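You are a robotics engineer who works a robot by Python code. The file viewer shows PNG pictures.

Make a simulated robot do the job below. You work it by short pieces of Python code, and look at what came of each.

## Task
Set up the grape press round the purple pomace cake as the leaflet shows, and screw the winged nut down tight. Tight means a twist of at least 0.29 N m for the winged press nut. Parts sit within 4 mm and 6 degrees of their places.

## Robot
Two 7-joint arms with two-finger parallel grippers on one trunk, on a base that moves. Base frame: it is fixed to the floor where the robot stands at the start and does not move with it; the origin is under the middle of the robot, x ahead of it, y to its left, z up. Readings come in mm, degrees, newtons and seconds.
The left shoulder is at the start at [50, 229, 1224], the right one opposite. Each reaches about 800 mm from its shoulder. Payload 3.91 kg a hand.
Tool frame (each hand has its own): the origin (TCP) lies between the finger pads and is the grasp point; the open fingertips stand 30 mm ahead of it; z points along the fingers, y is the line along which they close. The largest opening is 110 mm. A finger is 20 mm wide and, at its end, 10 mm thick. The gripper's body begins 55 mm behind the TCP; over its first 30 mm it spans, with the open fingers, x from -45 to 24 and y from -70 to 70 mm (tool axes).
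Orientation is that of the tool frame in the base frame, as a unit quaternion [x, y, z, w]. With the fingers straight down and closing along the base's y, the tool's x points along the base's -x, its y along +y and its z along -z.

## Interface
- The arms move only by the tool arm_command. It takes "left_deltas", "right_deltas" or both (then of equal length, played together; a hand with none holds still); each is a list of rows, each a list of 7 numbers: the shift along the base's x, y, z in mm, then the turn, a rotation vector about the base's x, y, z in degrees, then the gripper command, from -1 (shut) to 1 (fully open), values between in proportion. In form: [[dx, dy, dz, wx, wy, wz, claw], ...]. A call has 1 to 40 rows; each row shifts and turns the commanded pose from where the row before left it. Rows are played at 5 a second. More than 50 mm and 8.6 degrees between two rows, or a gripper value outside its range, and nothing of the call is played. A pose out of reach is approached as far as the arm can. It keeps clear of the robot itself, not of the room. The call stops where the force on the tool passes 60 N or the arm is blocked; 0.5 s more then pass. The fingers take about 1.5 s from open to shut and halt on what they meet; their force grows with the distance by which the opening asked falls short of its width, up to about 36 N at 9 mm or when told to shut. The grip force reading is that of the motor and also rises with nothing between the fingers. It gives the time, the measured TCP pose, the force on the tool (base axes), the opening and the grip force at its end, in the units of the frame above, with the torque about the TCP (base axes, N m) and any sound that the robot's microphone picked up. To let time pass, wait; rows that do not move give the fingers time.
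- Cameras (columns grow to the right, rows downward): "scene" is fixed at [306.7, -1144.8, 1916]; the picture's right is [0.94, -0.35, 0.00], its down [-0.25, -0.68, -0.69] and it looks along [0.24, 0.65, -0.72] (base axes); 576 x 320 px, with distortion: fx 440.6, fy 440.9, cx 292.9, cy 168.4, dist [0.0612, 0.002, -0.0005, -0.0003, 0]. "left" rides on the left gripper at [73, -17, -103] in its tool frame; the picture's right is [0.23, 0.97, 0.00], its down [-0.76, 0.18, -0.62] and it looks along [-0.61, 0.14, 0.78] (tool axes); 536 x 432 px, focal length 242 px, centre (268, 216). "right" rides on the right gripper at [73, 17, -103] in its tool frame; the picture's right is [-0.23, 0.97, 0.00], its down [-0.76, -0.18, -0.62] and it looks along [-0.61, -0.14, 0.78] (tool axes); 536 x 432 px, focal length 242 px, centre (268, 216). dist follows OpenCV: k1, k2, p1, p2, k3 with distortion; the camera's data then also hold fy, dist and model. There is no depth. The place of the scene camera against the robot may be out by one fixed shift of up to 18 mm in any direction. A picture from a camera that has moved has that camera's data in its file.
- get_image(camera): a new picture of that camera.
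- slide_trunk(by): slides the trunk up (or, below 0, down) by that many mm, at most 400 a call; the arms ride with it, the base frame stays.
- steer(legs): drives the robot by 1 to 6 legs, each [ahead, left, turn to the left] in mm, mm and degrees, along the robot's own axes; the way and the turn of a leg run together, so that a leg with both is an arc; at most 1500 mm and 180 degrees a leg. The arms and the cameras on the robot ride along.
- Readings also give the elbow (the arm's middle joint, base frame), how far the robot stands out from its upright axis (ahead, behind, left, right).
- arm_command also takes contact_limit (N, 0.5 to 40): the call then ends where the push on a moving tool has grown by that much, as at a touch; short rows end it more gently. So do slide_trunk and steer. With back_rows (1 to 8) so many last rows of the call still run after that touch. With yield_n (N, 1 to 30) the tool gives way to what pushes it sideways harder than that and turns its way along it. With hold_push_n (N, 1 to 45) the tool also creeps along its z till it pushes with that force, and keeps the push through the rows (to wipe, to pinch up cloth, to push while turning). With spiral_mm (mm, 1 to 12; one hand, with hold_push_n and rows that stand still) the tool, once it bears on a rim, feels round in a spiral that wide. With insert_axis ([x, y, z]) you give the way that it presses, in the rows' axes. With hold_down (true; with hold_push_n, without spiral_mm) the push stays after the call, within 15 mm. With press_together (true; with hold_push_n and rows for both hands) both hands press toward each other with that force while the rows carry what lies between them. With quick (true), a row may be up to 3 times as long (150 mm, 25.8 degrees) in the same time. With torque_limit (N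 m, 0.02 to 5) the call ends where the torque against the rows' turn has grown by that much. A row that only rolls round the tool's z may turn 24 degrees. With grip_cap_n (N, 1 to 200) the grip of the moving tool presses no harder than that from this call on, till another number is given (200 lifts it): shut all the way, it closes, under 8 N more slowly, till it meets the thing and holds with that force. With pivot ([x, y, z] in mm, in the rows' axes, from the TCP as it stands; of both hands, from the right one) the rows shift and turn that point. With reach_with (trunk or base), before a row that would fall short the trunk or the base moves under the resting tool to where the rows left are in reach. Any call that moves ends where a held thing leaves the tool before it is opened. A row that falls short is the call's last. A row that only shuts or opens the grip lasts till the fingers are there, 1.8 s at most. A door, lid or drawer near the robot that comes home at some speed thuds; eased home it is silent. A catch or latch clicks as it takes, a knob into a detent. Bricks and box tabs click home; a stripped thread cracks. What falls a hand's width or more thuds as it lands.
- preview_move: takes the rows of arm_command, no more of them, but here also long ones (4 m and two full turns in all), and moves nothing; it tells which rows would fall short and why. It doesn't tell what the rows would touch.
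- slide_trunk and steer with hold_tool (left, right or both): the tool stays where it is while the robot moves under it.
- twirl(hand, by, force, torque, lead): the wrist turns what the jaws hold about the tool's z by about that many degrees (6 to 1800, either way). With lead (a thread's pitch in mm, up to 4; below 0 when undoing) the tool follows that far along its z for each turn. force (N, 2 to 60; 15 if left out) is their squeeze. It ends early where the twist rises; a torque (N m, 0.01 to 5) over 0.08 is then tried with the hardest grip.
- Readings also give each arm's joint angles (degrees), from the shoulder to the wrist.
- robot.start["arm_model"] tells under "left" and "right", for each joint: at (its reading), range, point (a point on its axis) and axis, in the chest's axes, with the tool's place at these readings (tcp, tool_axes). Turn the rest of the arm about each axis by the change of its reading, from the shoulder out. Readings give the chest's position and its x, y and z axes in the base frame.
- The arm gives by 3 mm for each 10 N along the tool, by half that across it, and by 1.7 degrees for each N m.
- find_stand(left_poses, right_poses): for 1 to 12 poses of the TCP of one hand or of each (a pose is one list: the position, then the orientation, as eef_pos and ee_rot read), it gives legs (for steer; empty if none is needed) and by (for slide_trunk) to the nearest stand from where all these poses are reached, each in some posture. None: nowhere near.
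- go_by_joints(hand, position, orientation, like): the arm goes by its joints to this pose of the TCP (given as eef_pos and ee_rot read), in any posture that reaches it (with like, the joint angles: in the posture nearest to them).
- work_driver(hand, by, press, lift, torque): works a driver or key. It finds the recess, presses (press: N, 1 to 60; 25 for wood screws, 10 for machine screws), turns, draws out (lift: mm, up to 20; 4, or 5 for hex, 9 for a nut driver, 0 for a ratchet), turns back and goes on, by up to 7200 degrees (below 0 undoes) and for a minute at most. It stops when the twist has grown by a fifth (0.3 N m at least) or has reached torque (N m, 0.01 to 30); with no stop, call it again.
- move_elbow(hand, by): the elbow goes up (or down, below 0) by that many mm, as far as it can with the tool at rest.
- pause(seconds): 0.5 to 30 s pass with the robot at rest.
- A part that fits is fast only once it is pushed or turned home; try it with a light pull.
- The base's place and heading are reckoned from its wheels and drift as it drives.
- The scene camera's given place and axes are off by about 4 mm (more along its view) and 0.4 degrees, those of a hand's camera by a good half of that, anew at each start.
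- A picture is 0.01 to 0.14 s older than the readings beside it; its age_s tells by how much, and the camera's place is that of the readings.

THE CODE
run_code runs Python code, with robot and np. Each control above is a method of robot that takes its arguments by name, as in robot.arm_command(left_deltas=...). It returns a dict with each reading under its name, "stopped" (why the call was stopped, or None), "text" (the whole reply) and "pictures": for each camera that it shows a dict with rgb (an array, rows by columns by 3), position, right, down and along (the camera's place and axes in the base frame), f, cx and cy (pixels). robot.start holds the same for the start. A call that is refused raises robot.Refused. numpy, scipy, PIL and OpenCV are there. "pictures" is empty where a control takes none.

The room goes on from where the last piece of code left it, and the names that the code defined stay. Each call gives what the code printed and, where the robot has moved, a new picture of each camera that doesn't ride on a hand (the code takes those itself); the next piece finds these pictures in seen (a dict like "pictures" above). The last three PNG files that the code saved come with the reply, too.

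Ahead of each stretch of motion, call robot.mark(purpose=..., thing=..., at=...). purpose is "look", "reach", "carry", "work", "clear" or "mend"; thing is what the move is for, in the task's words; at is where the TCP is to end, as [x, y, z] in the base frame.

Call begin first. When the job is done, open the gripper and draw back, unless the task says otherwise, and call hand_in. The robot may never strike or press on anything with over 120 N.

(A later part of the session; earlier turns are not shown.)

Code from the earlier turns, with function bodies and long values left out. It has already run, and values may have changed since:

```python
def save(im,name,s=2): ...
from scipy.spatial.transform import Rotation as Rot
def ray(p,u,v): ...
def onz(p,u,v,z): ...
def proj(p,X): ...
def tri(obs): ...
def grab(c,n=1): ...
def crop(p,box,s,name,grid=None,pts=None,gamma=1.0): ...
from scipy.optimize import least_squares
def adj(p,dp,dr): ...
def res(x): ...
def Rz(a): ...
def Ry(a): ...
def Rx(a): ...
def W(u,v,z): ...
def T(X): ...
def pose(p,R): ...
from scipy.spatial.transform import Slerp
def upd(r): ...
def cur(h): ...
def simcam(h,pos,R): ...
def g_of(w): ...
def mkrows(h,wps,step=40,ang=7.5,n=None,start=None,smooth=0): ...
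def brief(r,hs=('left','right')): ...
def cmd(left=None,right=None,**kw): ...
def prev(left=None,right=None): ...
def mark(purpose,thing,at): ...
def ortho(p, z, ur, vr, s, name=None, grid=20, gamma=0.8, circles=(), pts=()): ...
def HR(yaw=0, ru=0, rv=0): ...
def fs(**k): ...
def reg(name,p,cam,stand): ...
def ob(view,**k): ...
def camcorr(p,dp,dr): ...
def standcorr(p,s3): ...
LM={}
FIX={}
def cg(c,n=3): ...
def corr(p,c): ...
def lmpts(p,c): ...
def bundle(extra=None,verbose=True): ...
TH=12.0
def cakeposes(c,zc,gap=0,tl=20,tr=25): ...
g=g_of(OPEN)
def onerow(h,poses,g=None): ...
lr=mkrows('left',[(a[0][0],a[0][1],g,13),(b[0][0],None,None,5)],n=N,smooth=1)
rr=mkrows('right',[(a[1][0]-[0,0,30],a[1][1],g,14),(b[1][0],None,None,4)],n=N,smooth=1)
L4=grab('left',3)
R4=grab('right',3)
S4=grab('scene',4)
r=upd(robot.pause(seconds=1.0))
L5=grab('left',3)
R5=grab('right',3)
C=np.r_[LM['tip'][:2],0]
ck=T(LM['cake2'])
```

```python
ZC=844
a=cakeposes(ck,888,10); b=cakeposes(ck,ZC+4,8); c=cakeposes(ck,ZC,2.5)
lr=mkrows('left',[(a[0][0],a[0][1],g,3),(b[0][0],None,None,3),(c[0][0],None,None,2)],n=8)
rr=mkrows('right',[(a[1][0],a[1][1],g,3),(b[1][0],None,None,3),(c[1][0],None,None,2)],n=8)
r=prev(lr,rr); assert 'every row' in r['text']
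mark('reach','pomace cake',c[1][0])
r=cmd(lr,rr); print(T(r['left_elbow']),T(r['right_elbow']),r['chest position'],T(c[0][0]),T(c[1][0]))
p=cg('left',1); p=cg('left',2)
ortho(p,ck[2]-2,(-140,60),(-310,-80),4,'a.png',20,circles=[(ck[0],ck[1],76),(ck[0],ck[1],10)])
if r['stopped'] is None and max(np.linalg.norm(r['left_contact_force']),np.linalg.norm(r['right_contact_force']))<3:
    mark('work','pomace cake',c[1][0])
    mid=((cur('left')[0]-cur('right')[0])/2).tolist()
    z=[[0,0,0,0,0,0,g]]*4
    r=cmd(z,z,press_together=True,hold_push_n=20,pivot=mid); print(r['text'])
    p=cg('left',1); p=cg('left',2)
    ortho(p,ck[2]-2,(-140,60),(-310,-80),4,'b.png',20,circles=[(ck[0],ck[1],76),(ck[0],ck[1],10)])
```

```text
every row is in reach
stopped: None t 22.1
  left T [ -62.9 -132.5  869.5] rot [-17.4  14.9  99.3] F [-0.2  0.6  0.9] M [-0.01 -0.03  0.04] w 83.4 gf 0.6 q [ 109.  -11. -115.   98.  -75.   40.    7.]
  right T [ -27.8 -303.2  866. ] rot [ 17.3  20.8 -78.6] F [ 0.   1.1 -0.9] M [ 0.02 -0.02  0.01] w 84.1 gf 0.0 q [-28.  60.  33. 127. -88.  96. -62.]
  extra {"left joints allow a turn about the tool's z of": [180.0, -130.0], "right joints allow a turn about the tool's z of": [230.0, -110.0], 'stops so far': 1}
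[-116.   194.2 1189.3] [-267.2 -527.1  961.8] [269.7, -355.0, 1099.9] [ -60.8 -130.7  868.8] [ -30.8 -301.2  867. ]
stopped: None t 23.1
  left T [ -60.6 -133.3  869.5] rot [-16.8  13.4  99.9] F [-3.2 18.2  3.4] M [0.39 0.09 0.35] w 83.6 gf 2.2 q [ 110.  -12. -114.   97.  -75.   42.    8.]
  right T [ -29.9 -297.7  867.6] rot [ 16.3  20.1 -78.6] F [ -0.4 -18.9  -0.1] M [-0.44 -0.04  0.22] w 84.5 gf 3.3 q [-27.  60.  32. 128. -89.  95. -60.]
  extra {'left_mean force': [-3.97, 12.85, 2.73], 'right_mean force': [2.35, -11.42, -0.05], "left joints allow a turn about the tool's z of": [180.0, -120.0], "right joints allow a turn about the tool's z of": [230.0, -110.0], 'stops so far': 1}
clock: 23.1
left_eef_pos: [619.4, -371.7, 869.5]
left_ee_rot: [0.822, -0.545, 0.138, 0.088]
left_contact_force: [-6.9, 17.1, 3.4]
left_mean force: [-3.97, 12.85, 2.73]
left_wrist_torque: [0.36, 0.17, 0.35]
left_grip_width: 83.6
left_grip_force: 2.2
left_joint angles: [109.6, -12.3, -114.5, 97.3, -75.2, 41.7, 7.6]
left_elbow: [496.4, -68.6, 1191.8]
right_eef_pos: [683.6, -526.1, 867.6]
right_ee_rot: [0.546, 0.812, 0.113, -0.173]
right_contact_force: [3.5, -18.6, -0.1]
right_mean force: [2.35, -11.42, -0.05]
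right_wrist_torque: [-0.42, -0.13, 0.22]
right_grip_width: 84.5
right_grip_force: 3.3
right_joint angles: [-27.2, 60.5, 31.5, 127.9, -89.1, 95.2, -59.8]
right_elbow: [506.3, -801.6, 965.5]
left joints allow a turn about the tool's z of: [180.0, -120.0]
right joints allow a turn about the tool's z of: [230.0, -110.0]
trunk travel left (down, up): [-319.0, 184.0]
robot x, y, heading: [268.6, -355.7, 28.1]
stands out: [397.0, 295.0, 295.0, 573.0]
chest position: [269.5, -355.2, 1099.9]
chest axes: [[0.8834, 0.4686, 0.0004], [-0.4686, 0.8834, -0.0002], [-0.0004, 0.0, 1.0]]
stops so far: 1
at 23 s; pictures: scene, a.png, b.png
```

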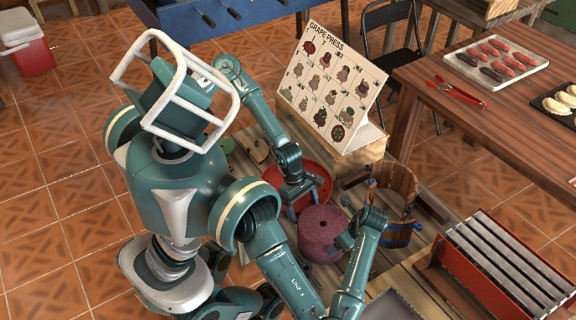

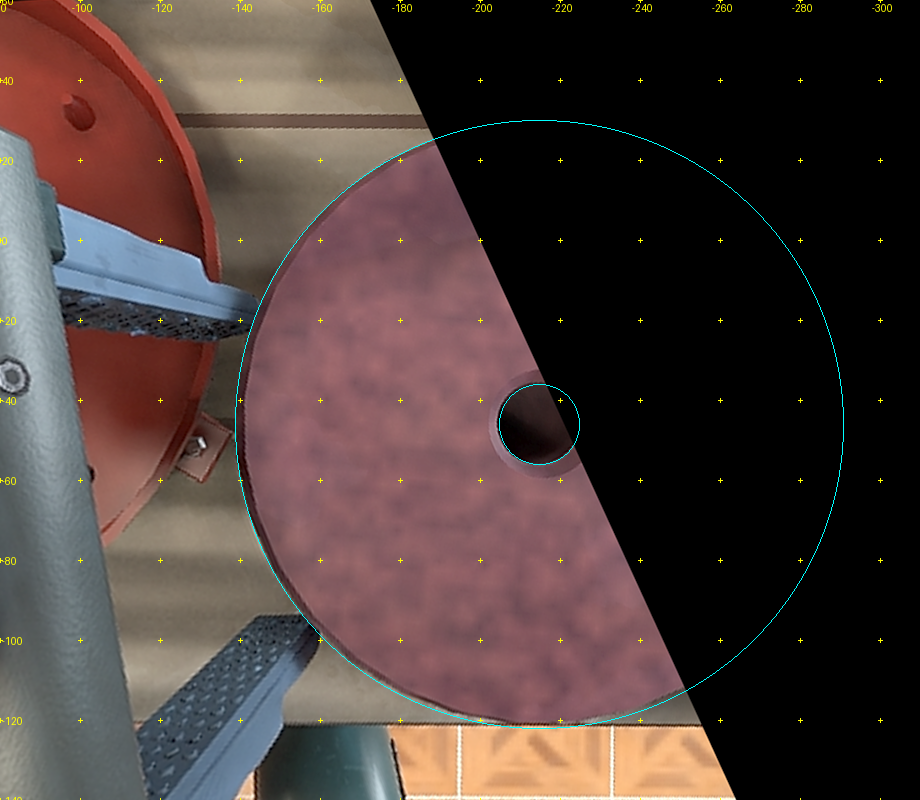

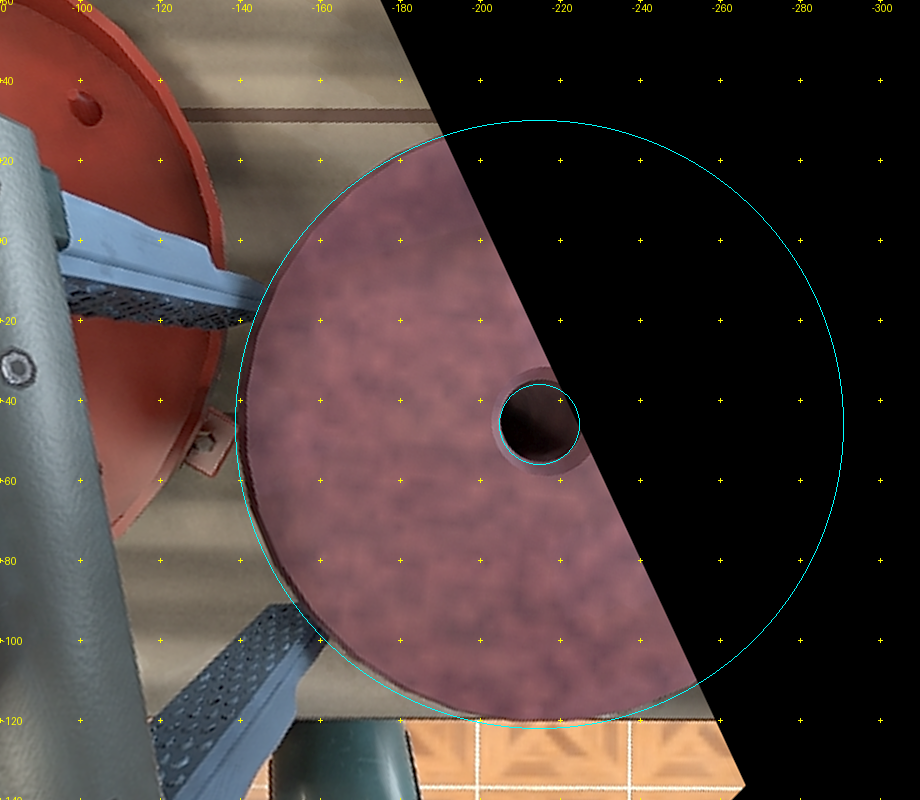

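```python
def both(dT,n,f=22,**kw):
    d=Rz(TH).apply(dT)/n; rows=[[float(d[0]),float(d[1]),float(d[2]),0,0,0,g]]*n
    mid=((cur('left')[0]-cur('right')[0])/2).tolist()
    r=cmd(rows,rows,press_together=True,hold_push_n=f,pivot=mid,**kw); print('mid',T((cur('left')[0]+cur('right')[0])/2),'elb',T(r['left_elbow']),T(r['right_elbow'])); return r
def grab(c,n=1):
    robot.get_image(camera=c)
    ims=[]
    for i in range(n):
        p=robot.get_image(camera=c)['pictures'][c]; ims.append(p['rgb'].astype(float))
    p=dict(p); p['rgb']=np.mean(ims,0).round().astype(np.uint8); return p
mid0=T((cur('left')[0]+cur('right')[0])/2); print(mid0)
mark('carry','pomace cake',cur('right')[0]+Rz(TH).apply([46,215,42]))
r=both([0,0,60],5)
p=cg('left',2)
ortho(p,ck[2]-2+60,(-140,60),(-310,-80),4,'b.png',20,circles=[(ck[0],ck[1],76),(ck[0],ck[1],10)])
```

```text
[ -45.2 -215.5  868.5]
stopped: None t 24.6
  left T [ -60.  -134.3  922.3] rot [-15.7  12.6 100.1] F [-1.4 23.  -9.7] M [0.8  0.1  0.26] w 84.3 gf 5.1 q [ 114.  -10. -108.   97.  -70.   49.    5.]
  right T [ -30.  -297.   924.7] rot [ 15.5  19.6 -78.9] F [  0.5 -23.2  -8.9] M [-0.69 -0.07  0.29] w 85.5 gf 5.9 q [-23.  65.  37. 129. -80. 101. -53.]
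  extra {"left joints allow a turn about the tool's z of": [180.0, -150.0], "right joints allow a turn about the tool's z of": [220.0, -120.0], 'stops so far': 1}
mid [ -45.  -215.6  923.5] elb [-125.8  197.5 1215.5] [-240.3 -534.4  983.5]
at 25 s; pictures: scene, b.png
```

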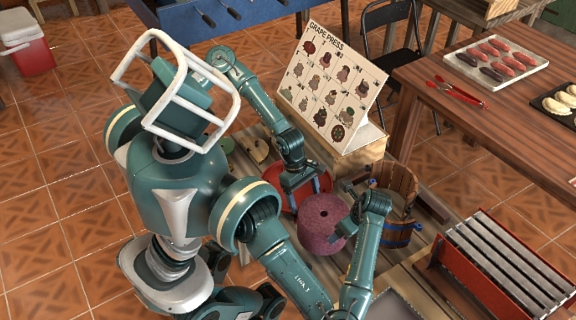

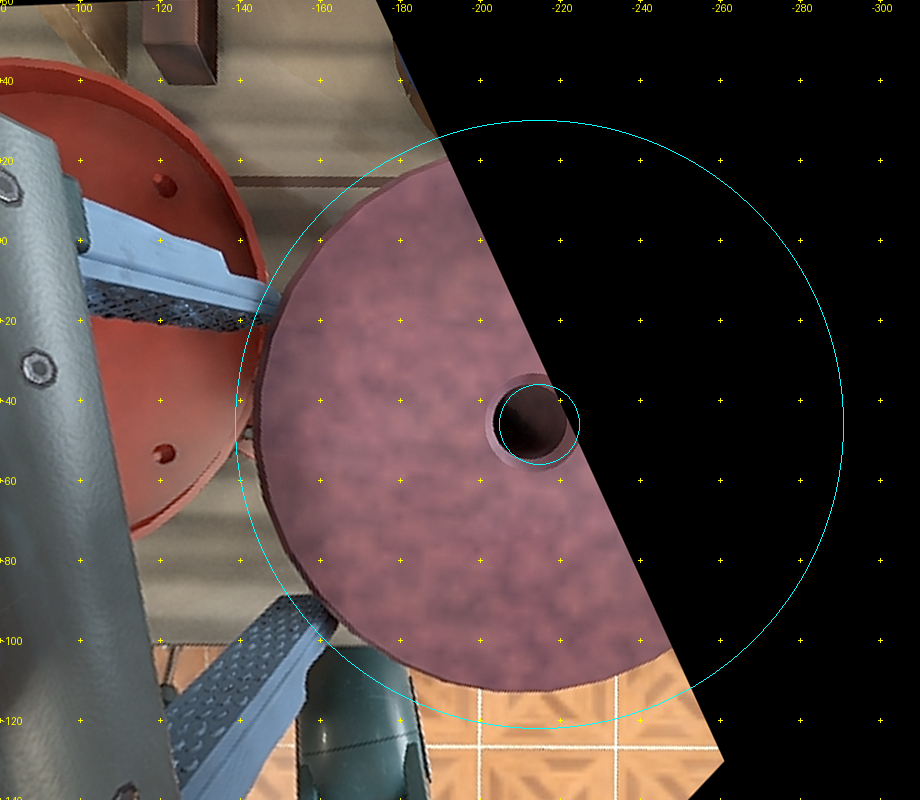

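```python
from scipy.ndimage import map_coordinates, gaussian_filter1d
def fitcirc(p,z,c0,r0,dr=8,feat=None,sign=-1,angs=None,show=False):
    """radial edge fit on plane z (table coords)"""
    im=p['rgb'].astype(float); F=feat(im) if feat else im.mean(2)
    rs=np.arange(r0-dr,r0+dr,0.1); pts=[]
    for a_ in np.radians(np.arange(0,360,3) if angs is None else angs):
        uv=np.stack([c0[0]+rs*np.cos(a_),c0[1]+rs*np.sin(a_),np.full(rs.size,z)],1)
        q=proj(p,C+Rz(TH).apply(uv))
        if q.min()<1 or q[:,0].max()>F.shape[1]-2 or q[:,1].max()>F.shape[0]-2: continue
        s_=gaussian_filter1d(map_coordinates(F,[q[:,1],q[:,0]],order=1),4,order=1,mode='nearest')
        s_=np.abs(s_) if sign==0 else s_*sign
        pts.append(uv[np.argmax(s_),:2])
    pts=np.array(pts); best=None; rng=np.random.default_rng(0)
    for i in range(400):
        s3=pts[rng.choice(len(pts),3,replace=False)]
        A=np.c_[2*s3,np.ones(3)]
        if abs(np.linalg.det(A))<1e-6: continue
        x=np.linalg.solve(A,(s3**2).sum(1)); rr_=np.sqrt(x[2]+x[:2]@x[:2])
        if abs(rr_-r0)>dr: continue
        inl=np.abs(np.linalg.norm(pts-x[:2],axis=1)-rr_)<0.5
        if best is None or inl.sum()>best[0].sum(): best=(inl,np.r_[x[:2],rr_])
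    s_=least_squares(lambda x:np.linalg.norm(pts[best[0]]-x[:2],axis=1)-x[2],best[1])
    return s_.x.round(2),int(best[0].sum()),len(pts),pts
purple=lambda im:(im[...,2]-im[...,1])/(im.sum(2)+30)*1000-np.maximum(0,(im[...,0]-1.7*im[...,2]))/(im.sum(2)+30)*500
def cakepos(h,name=None):
    p=cg(h,2); m=T((cur('left')[0]+cur('right')[0])/2); z=m[2]-11
    x,ni,nn,pts=fitcirc(p,z,m,76,9,purple)
    cam=T(p['position']); k=76/x[2]; X=cam+k*(np.r_[x[:2],z]-cam)
    if name: ortho(p,z,(int(m[0])-100,int(m[0])+100),(int(m[1])-110,int(m[1])+110),4,name,20,circles=[x],pts=pts)
    print(h,'cake rim',X.round(1),'rel mid',(X-m).round(1),ni,nn); return X
cakepos('left');cakepos('right')
r=both([0,0,25],5,f=36)
cakepos('left','a.png');cakepos('right','b.png')
```

```text
left cake rim [ -44.9 -216.1  910.3] rel mid [  0.1  -0.5 -13.2] 51 64
right cake rim [ -43.8 -215.8  910. ] rel mid [  1.2  -0.2 -13.5] 48 64
stopped: None t 26.0
  left T [ -58.1 -134.1  947.4] rot [-14.6  11.8 100.1] F [ -3.8  37.2 -11.3] M [1.13 0.22 0.21] w 84.3 gf 5.3 q [ 115.  -10. -105.   96.  -67.   54.    3.]
  right T [ -28.4 -296.1  949.9] rot [ 14.9  18.8 -79. ] F [  2.1 -36.7  -7.3] M [-1.06 -0.15  0.33] w 85.6 gf 5.5 q [-20.  69.  38. 130. -76. 103. -50.]
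  extra {"left joints allow a turn about the tool's z of": [180.0, -160.0], "right joints allow a turn about the tool's z of": [220.0, -120.0], 'stops so far': 1}
mid [ -43.3 -215.1  948.6] elb [-127.   198.1 1224.9] [-224.2 -537.  1000.6]
left cake rim [ -43.5 -216.1  934.5] rel mid [ -0.2  -1.  -14.1] 46 64
right cake rim [ -43.4 -214.6  933. ] rel mid [ -0.1   0.5 -15.6] 44 64
at 26 s; pictures: scene, a.png, b.png
```

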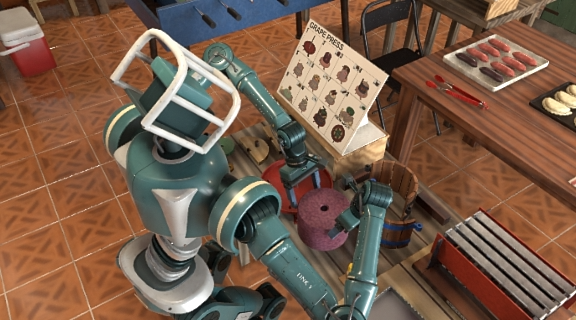

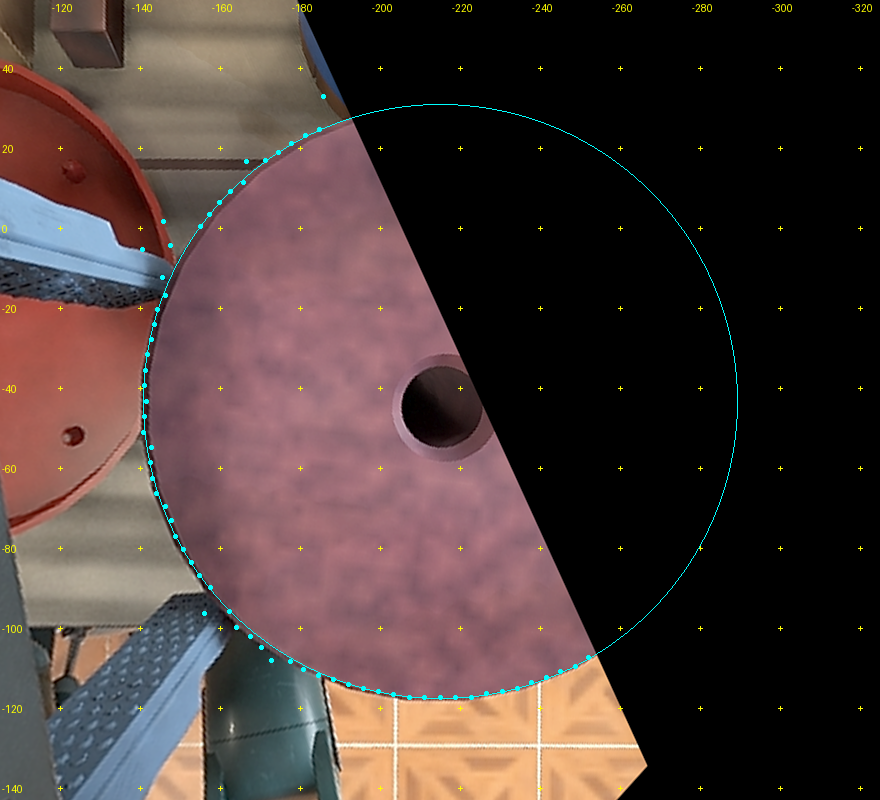

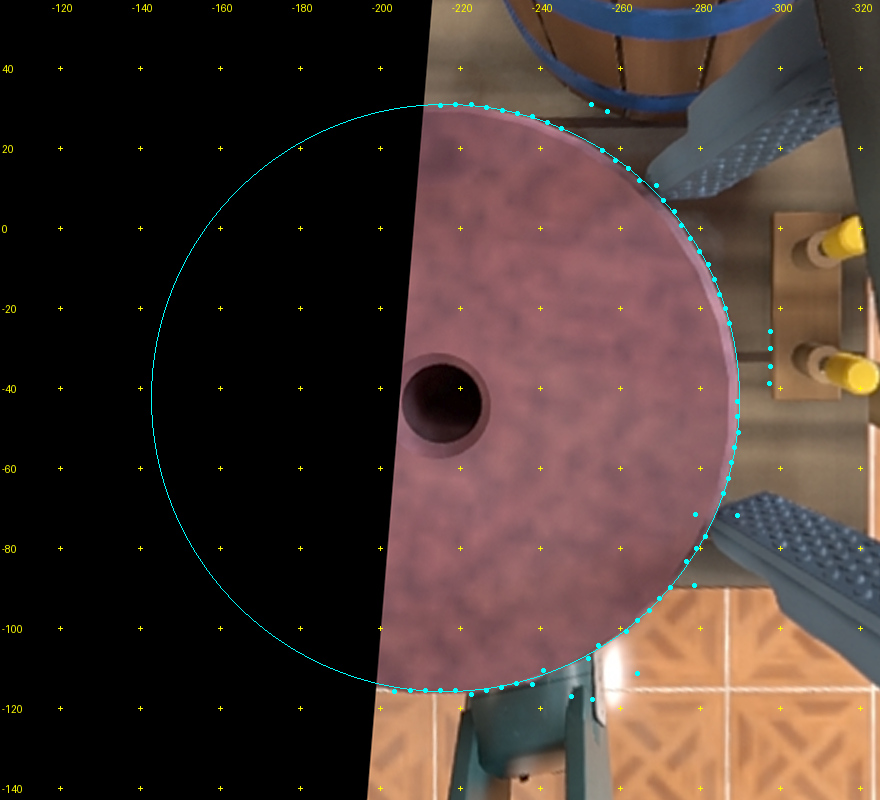

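```python
r=upd(robot.pause(seconds=1.5)); brief(r)
cakepos('left');cakepos('right')
```

```text
stopped: None t 27.5
  left T [ -58.1 -134.1  947.7] rot [-14.5  11.7 100.1] F [ -3.7  37.2 -10.5] M [1.12 0.19 0.18] w 84.3 gf 5.5 q [ 115.  -10. -105.   96.  -67.   54.    3.]
  right T [ -28.4 -296.1  949.7] rot [ 14.9  18.8 -79. ] F [  4.  -35.8  -7.2] M [-1.02 -0.12  0.32] w 85.6 gf 5.8 q [-20.  69.  38. 130. -76. 103. -50.]
  extra {'left_mean force': [-11.11, 35.28, -10.75], 'right_mean force': [11.03, -35.11, -7.31], 'stops so far': 1}
left cake rim [ -43.6 -215.9  934.5] rel mid [ -0.3  -0.8 -14.2] 42 64
right cake rim [ -43.5 -214.6  933. ] rel mid [ -0.2   0.5 -15.7] 47 64
at 28 s; pictures: scene
```

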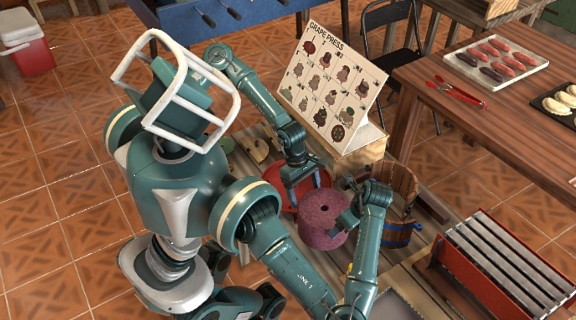

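```python
def curve(pts,n,sm=3):
    pts=np.array(pts,float); s_=np.r_[0,np.cumsum(np.linalg.norm(np.diff(pts,axis=0),axis=1))]
    w=np.minimum(1,np.minimum(np.arange(1,n+1),np.arange(n,0,-1))/3.); t=np.r_[0,np.cumsum(w)]/w.sum()*s_[-1]
    X=np.stack([np.interp(t,s_,pts[:,i]) for i in range(3)],1)
    for _ in range(sm): X[1:-1]=(X[:-2]+2*X[1:-1]+X[2:])/4
    return X
X=curve([[-43.5,-215.3,934],[-43.5,-215.3,1090],[-33,-160,1136],[-6,-30,1136],[0,0,1123]],24)
print(X.round())
rows=[list(map(float,np.r_[Rz(TH).apply(d),0,0,0,g])) for d in np.diff(X,axis=0)]
r=prev(rows,rows); assert 'every row' in r['text']
r=cmd(rows,rows,press_together=True,hold_push_n=37,pivot=((cur('left')[0]-cur('right')[0])/2).tolist())
print(T((cur('left')[0]+cur('right')[0])/2),T(r['left_elbow']),T(r['right_elbow']))
cakepos('left','a.png');cakepos('right','b.png')
p=cg('scene',3); crop(p,(220,20,400,230),6,'c.png',20)
```

```text
[[ -44. -215.  934.]
 [ -44. -215.  943.]
 [ -44. -215.  955.]
 [ -44. -215.  971.]
 [ -44. -215.  988.]
 [ -44. -215. 1006.]
 [ -44. -215. 1024.]
 [ -43. -215. 1042.]
 [ -43. -215. 1059.]
 [ -43. -212. 1076.]
 [ -42. -206. 1091.]
 [ -40. -196. 1104.]
 [ -37. -184. 1116.]
 [ -35. -169. 1125.]
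 [ -32. -154. 1132.]
 [ -28. -138. 1135.]
 [ -25. -120. 1136.]
 [ -21. -103. 1136.]
 [ -17.  -85. 1136.]
 [ -14.  -68. 1136.]
 [ -10.  -50. 1135.]
 [  -7.  -34. 1133.]
 [  -4.  -20. 1130.]
 [  -2.   -9. 1126.]
 [   0.    0. 1123.]]
every row is in reach
stopped: None t 32.8
  left T [ -10.8   43.2 1142. ] rot [-18.6  15.1  99. ] F [-1.1  4.2 -1.3] M [-0.63 -0.13  0.05] w 83.1 gf 0.1 q [119.  21. -86.  91. -55.  83. -20.]
  right T [   7.3  -46.2 1140. ] rot [ 17.8  21.5 -78.8] F [ 1.2 -3.7  0.4] M [ 0.68  0.15 -0.07] w 83.9 gf 0.0 q [-28. 140.  51. 107. -30.  66. -38.]
  extra {"left joints allow a turn about the tool's z of": [160.0, -240.0], "right joints allow a turn about the tool's z of": [210.0, -150.0], 'heard': 'thud', 'stops so far': 1}
[  -1.8   -1.5 1141. ] [-191.5  348.4 1245.8] [-115.6 -391.1 1312.7]
left cake rim [  -2.3   -6.8 1131. ] rel mid [ -0.5  -5.3 -10. ] 15 83
right cake rim [   5.4    1.2 1130.6] rel mid [  7.2   2.7 -10.4] 17 83
at 33 s; pictures: scene, a.png, b.png, c.png
```

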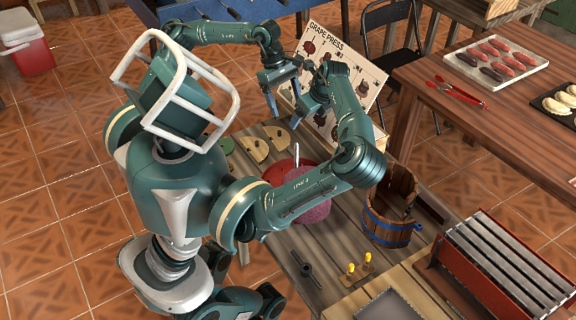

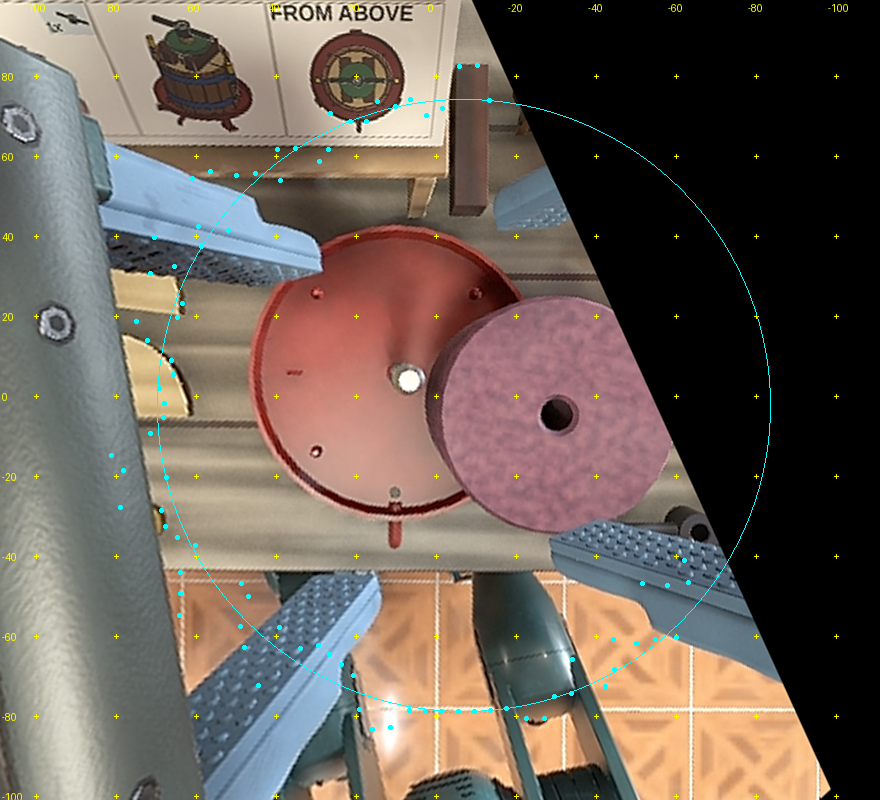

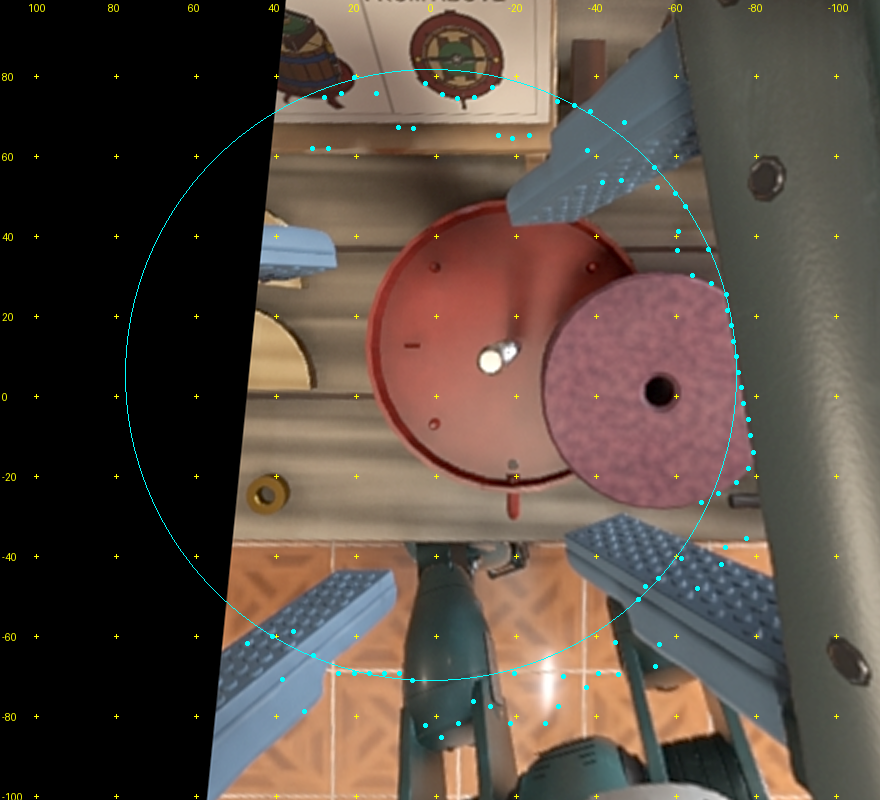

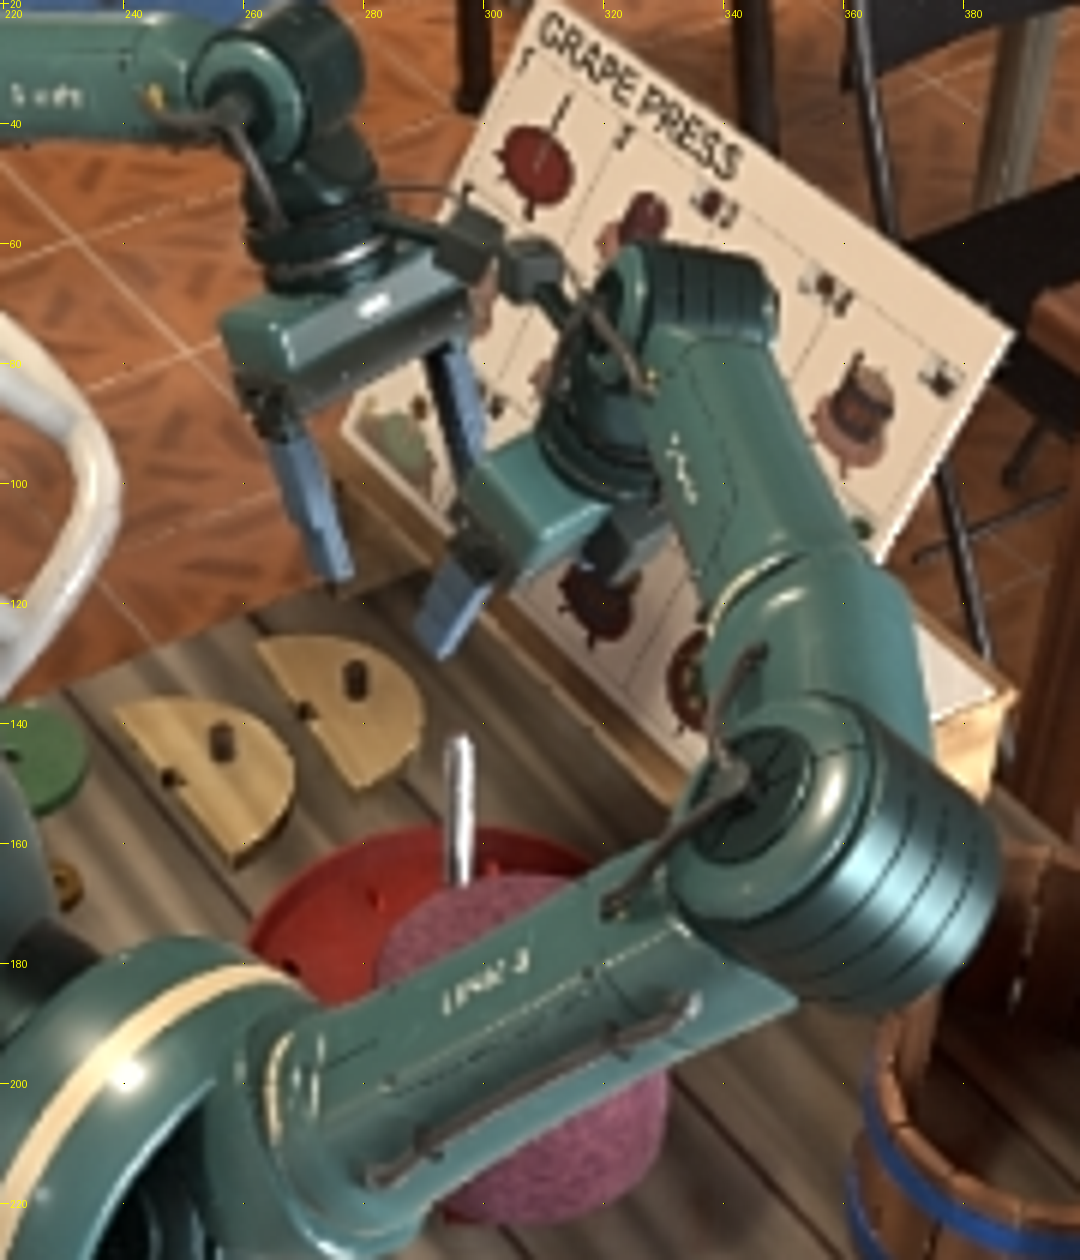

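```python
print(r['text'])
L6=cg('left',3);R6=cg('right',3)
crop(L6,(130,0,400,230),5,'a.png',10,pts=proj(L6,np.array(list(LM.values()))));crop(R6,(130,30,400,260),5,'b.png',10,pts=proj(R6,np.array(list(LM.values()))))
```

```text
clock: 32.8
left_eef_pos: [631.4, -188.7, 1142.0]
left_ee_rot: [0.816, -0.548, 0.153, 0.1]
left_contact_force: [-2.0, 3.9, -1.3]
left_wrist_torque: [-0.59, -0.26, 0.05]
left_grip_width: 83.1
left_grip_force: 0.1
left_joint angles: [118.8, 20.9, -85.8, 91.4, -54.9, 83.2, -20.5]
left_elbow: [391.2, 72.3, 1245.8]
right_eef_pos: [667.7, -272.4, 1140.0]
right_ee_rot: [0.547, 0.807, 0.123, -0.185]
right_contact_force: [2.0, -3.4, 0.4]
right_wrist_torque: [0.63, 0.29, -0.07]
right_grip_width: 83.9
right_grip_force: 0.0
right_joint angles: [-27.5, 140.4, 51.3, 106.9, -30.0, 66.1, -37.8]
right_elbow: [619.2, -635.3, 1312.7]
left joints allow a turn about the tool's z of: [160.0, -240.0]
right joints allow a turn about the tool's z of: [210.0, -150.0]
trunk travel left (down, up): [-319.0, 184.0]
robot x, y, heading: [268.6, -355.6, 28.1]
stands out: [458.0, 295.0, 380.0, 488.0]
chest position: [269.1, -354.8, 1098.3]
chest axes: [[0.8834, 0.4687, 0.0001], [-0.4687, 0.8834, 0.0002], [0.0, -0.0002, 1.0]]
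heard: thud
stops so far: 1
at 33 s; pictures: a.png, b.png
```

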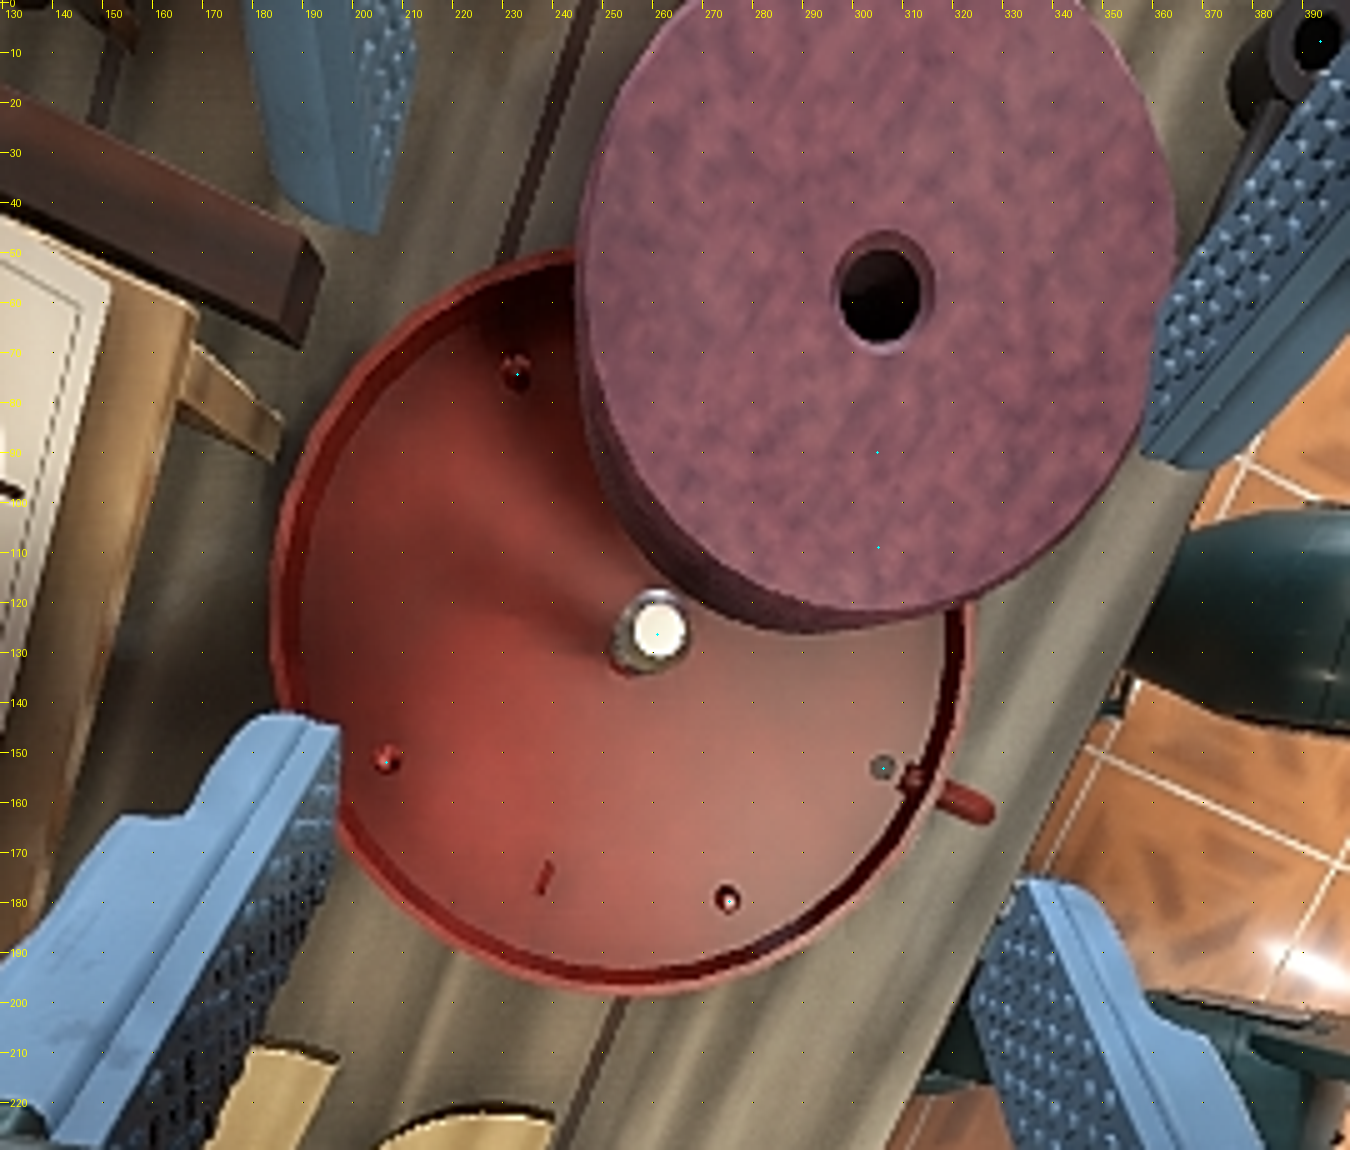

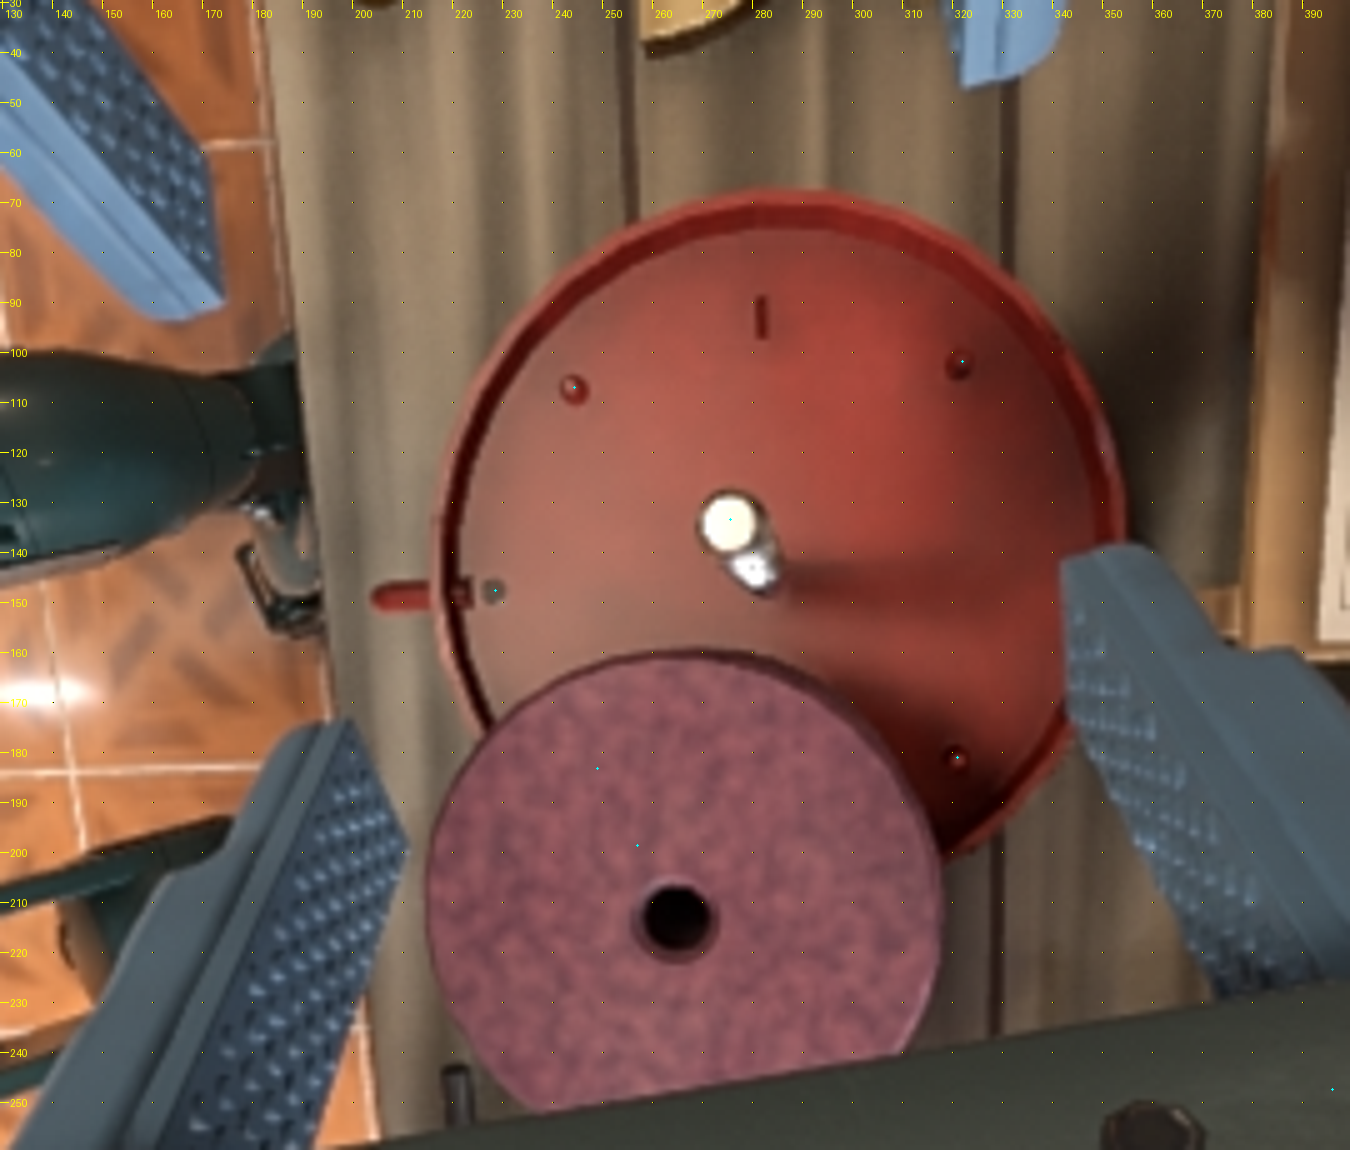

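```python
print(T(tri([(L6,306.3,57.8),(R6,264.6,213.6)])[0]))
for p,uv in((L6,(306.3,57.8)),(R6,(264.6,213.6))):
    z=922; m=T(onz(p,*uv,z)); x,ni,nn,pts=fitcirc(p,z,m,76,7,purple); cam=T(p['position']); print(m,x,ni,nn,(cam+76/x[2]*(np.r_[x[:2],z]-cam)).round(1))
S6=cg('scene',4)
def ring(c,z,r_,n=60): return np.array([W(c[0]+r_*np.cos(a),c[1]+r_*np.sin(a),z) for a in np.linspace(0,2*np.pi,n,endpoint=False)])
crop(S6,(250,135,350,235),10,'c.png',10,pts=proj(S6,np.r_[ring(m,922,76),ring(m,818,76),ring([0,0],816,121)]))
ortho(L6,922,(-130,130),(-200,130),4,'a.png',20,circles=[(m[0],m[1],76)])
AX=45
ck=m
seq=[cakeposes(ck,1075,10,25,25),cakeposes(ck,876,10,25,25),cakeposes(ck,876,-4,25,25),cakeposes([0,0],900,-4,25,25)]
for s_ in seq: print(T(s_[0][0]),T(s_[1][0]))
r=prev(left=onerow('left',[s_[0] for s_ in seq],g),right=onerow('right',[s_[1] for s_ in seq],g))
```

```text
[ -26.2 -104.2  911.3]
[ -24.6 -100.5  922. ] [-23.78 -99.85  75.77] 41 89 [ -23.9 -100.2  921. ]
[ -25.4 -102.1  922. ] [ -23.78 -102.81   76.07] 54 120 [ -23.7 -102.7  922.3]
[ -92.6  -34.9 1098. ] [  41.8 -169.3 1098. ]
[-92.6 -34.9 899. ] [  41.8 -169.3  899. ]
[-82.7 -44.8 899. ] [  31.9 -159.4  899. ]
[-57.3  57.3 923. ] [ 57.3 -57.3 923. ]
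every row is in reach
at 33 s; pictures: scene, c.png, a.png
```

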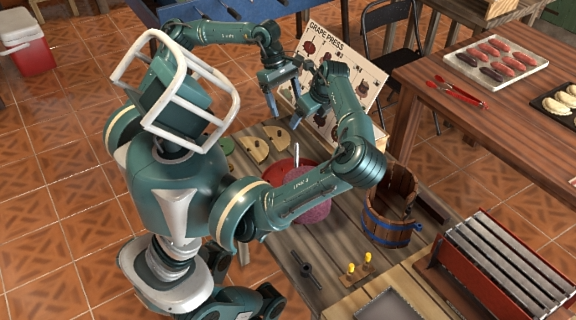

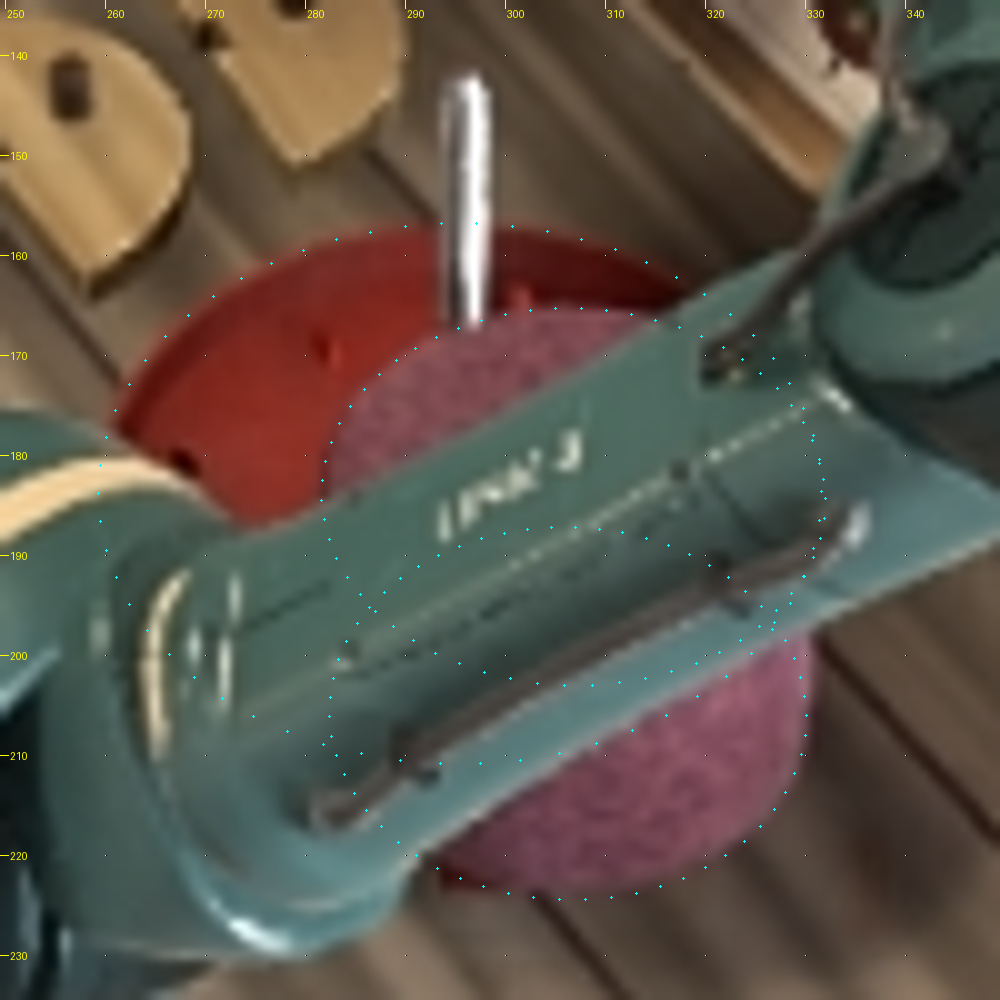

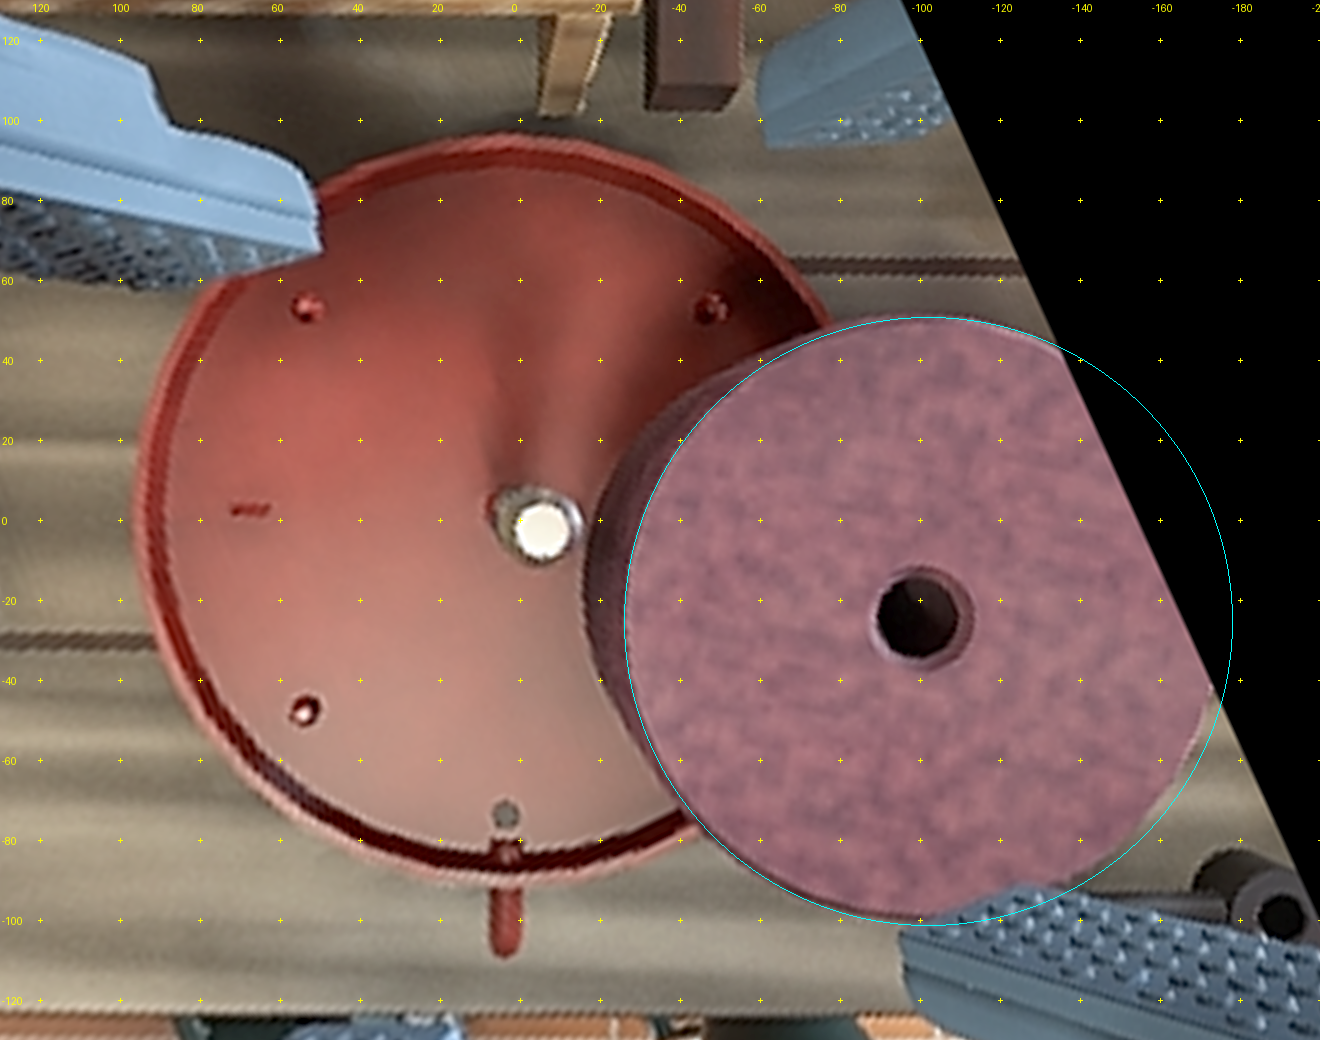

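```python
ck=np.array([-24.5,-101.5,924]); ZC=874
a=cakeposes(ck,1050,12,26,26); b=cakeposes(ck,ZC+75,10,26,26)
pl,Rl=cur('left'); pr,Rr=cur('right'); e=(pl-pr)/np.linalg.norm(pl-pr)
def part(R0_,R1_,f): return Slerp([0,1],Rot.concatenate([R0_,R1_]))(f)
lr=mkrows('left',[(pl+(a[0][0]-pl)*.25+e*22,part(Rl,a[0][1],.25),g,3),(a[0][0],a[0][1],g,6),(b[0][0],None,None,5)],n=14,smooth=1)
rr=mkrows('right',[(pr+(a[1][0]-pr)*.25-e*22,part(Rr,a[1][1],.25),g,3),(a[1][0],a[1][1],g,6),(b[1][0],None,None,5)],n=14,smooth=1)
r=prev(lr,rr); assert 'every row' in r['text']
mark('mend','pomace cake',cakeposes(ck,ZC,0,26,26)[1][0])
r=cmd(lr,rr); print(T(r['left_elbow']),T(r['right_elbow']),r['chest position'],T(b[0][0]),T(b[1][0]))
for h,nm in(('left','a.png'),('right','b.png')):
    p=cg(h,2); z=922; x,ni,nn,pts=fitcirc(p,z,ck,76,7,purple); cam=T(p['position']); print(x,ni,nn,(cam+76/x[2]*(np.r_[x[:2],z]-cam)).round(1))
    ortho(p,922,(-170,110),(-240,50),3,nm,20,circles=[x])
```

```text
every row is in reach
stopped: None t 36.6
  left T [-95.  -35.2 971.6] rot [-29.4  12.4 132.4] F [0.1 0.1 0.4] M [ 0.02 -0.01  0.01] w 83.1 gf 0.1 q [ 124.   10. -107.  126.  -89.   47.   57.]
  right T [  43.8 -169.5  971.9] rot [ 10.2  24.1 -43.9] F [0.3 0.6 1.5] M [-0.02  0.02  0.  ] w 83.9 gf 0.1 q [-48. 122.  45. 108. -46.  74. -87.]
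  extra {"left joints allow a turn about the tool's z of": [220.0, -180.0], "right joints allow a turn about the tool's z of": [280.0, -90.0], 'stops so far': 1}
[-174.2  295.  1269.9] [ -82.  -456.6 1206.7] [269.1, -354.6, 1098.4] [-92.  -34.  971.6] [  43.  -169.   971.6]
[-25.69 -99.84  74.59] 59 69 [ -24.9 -101.   918.7]
[ -22.61 -101.63   74.63] 54 69 [ -23.7 -100.8  918.9]
at 37 s; pictures: scene, a.png, b.png
```

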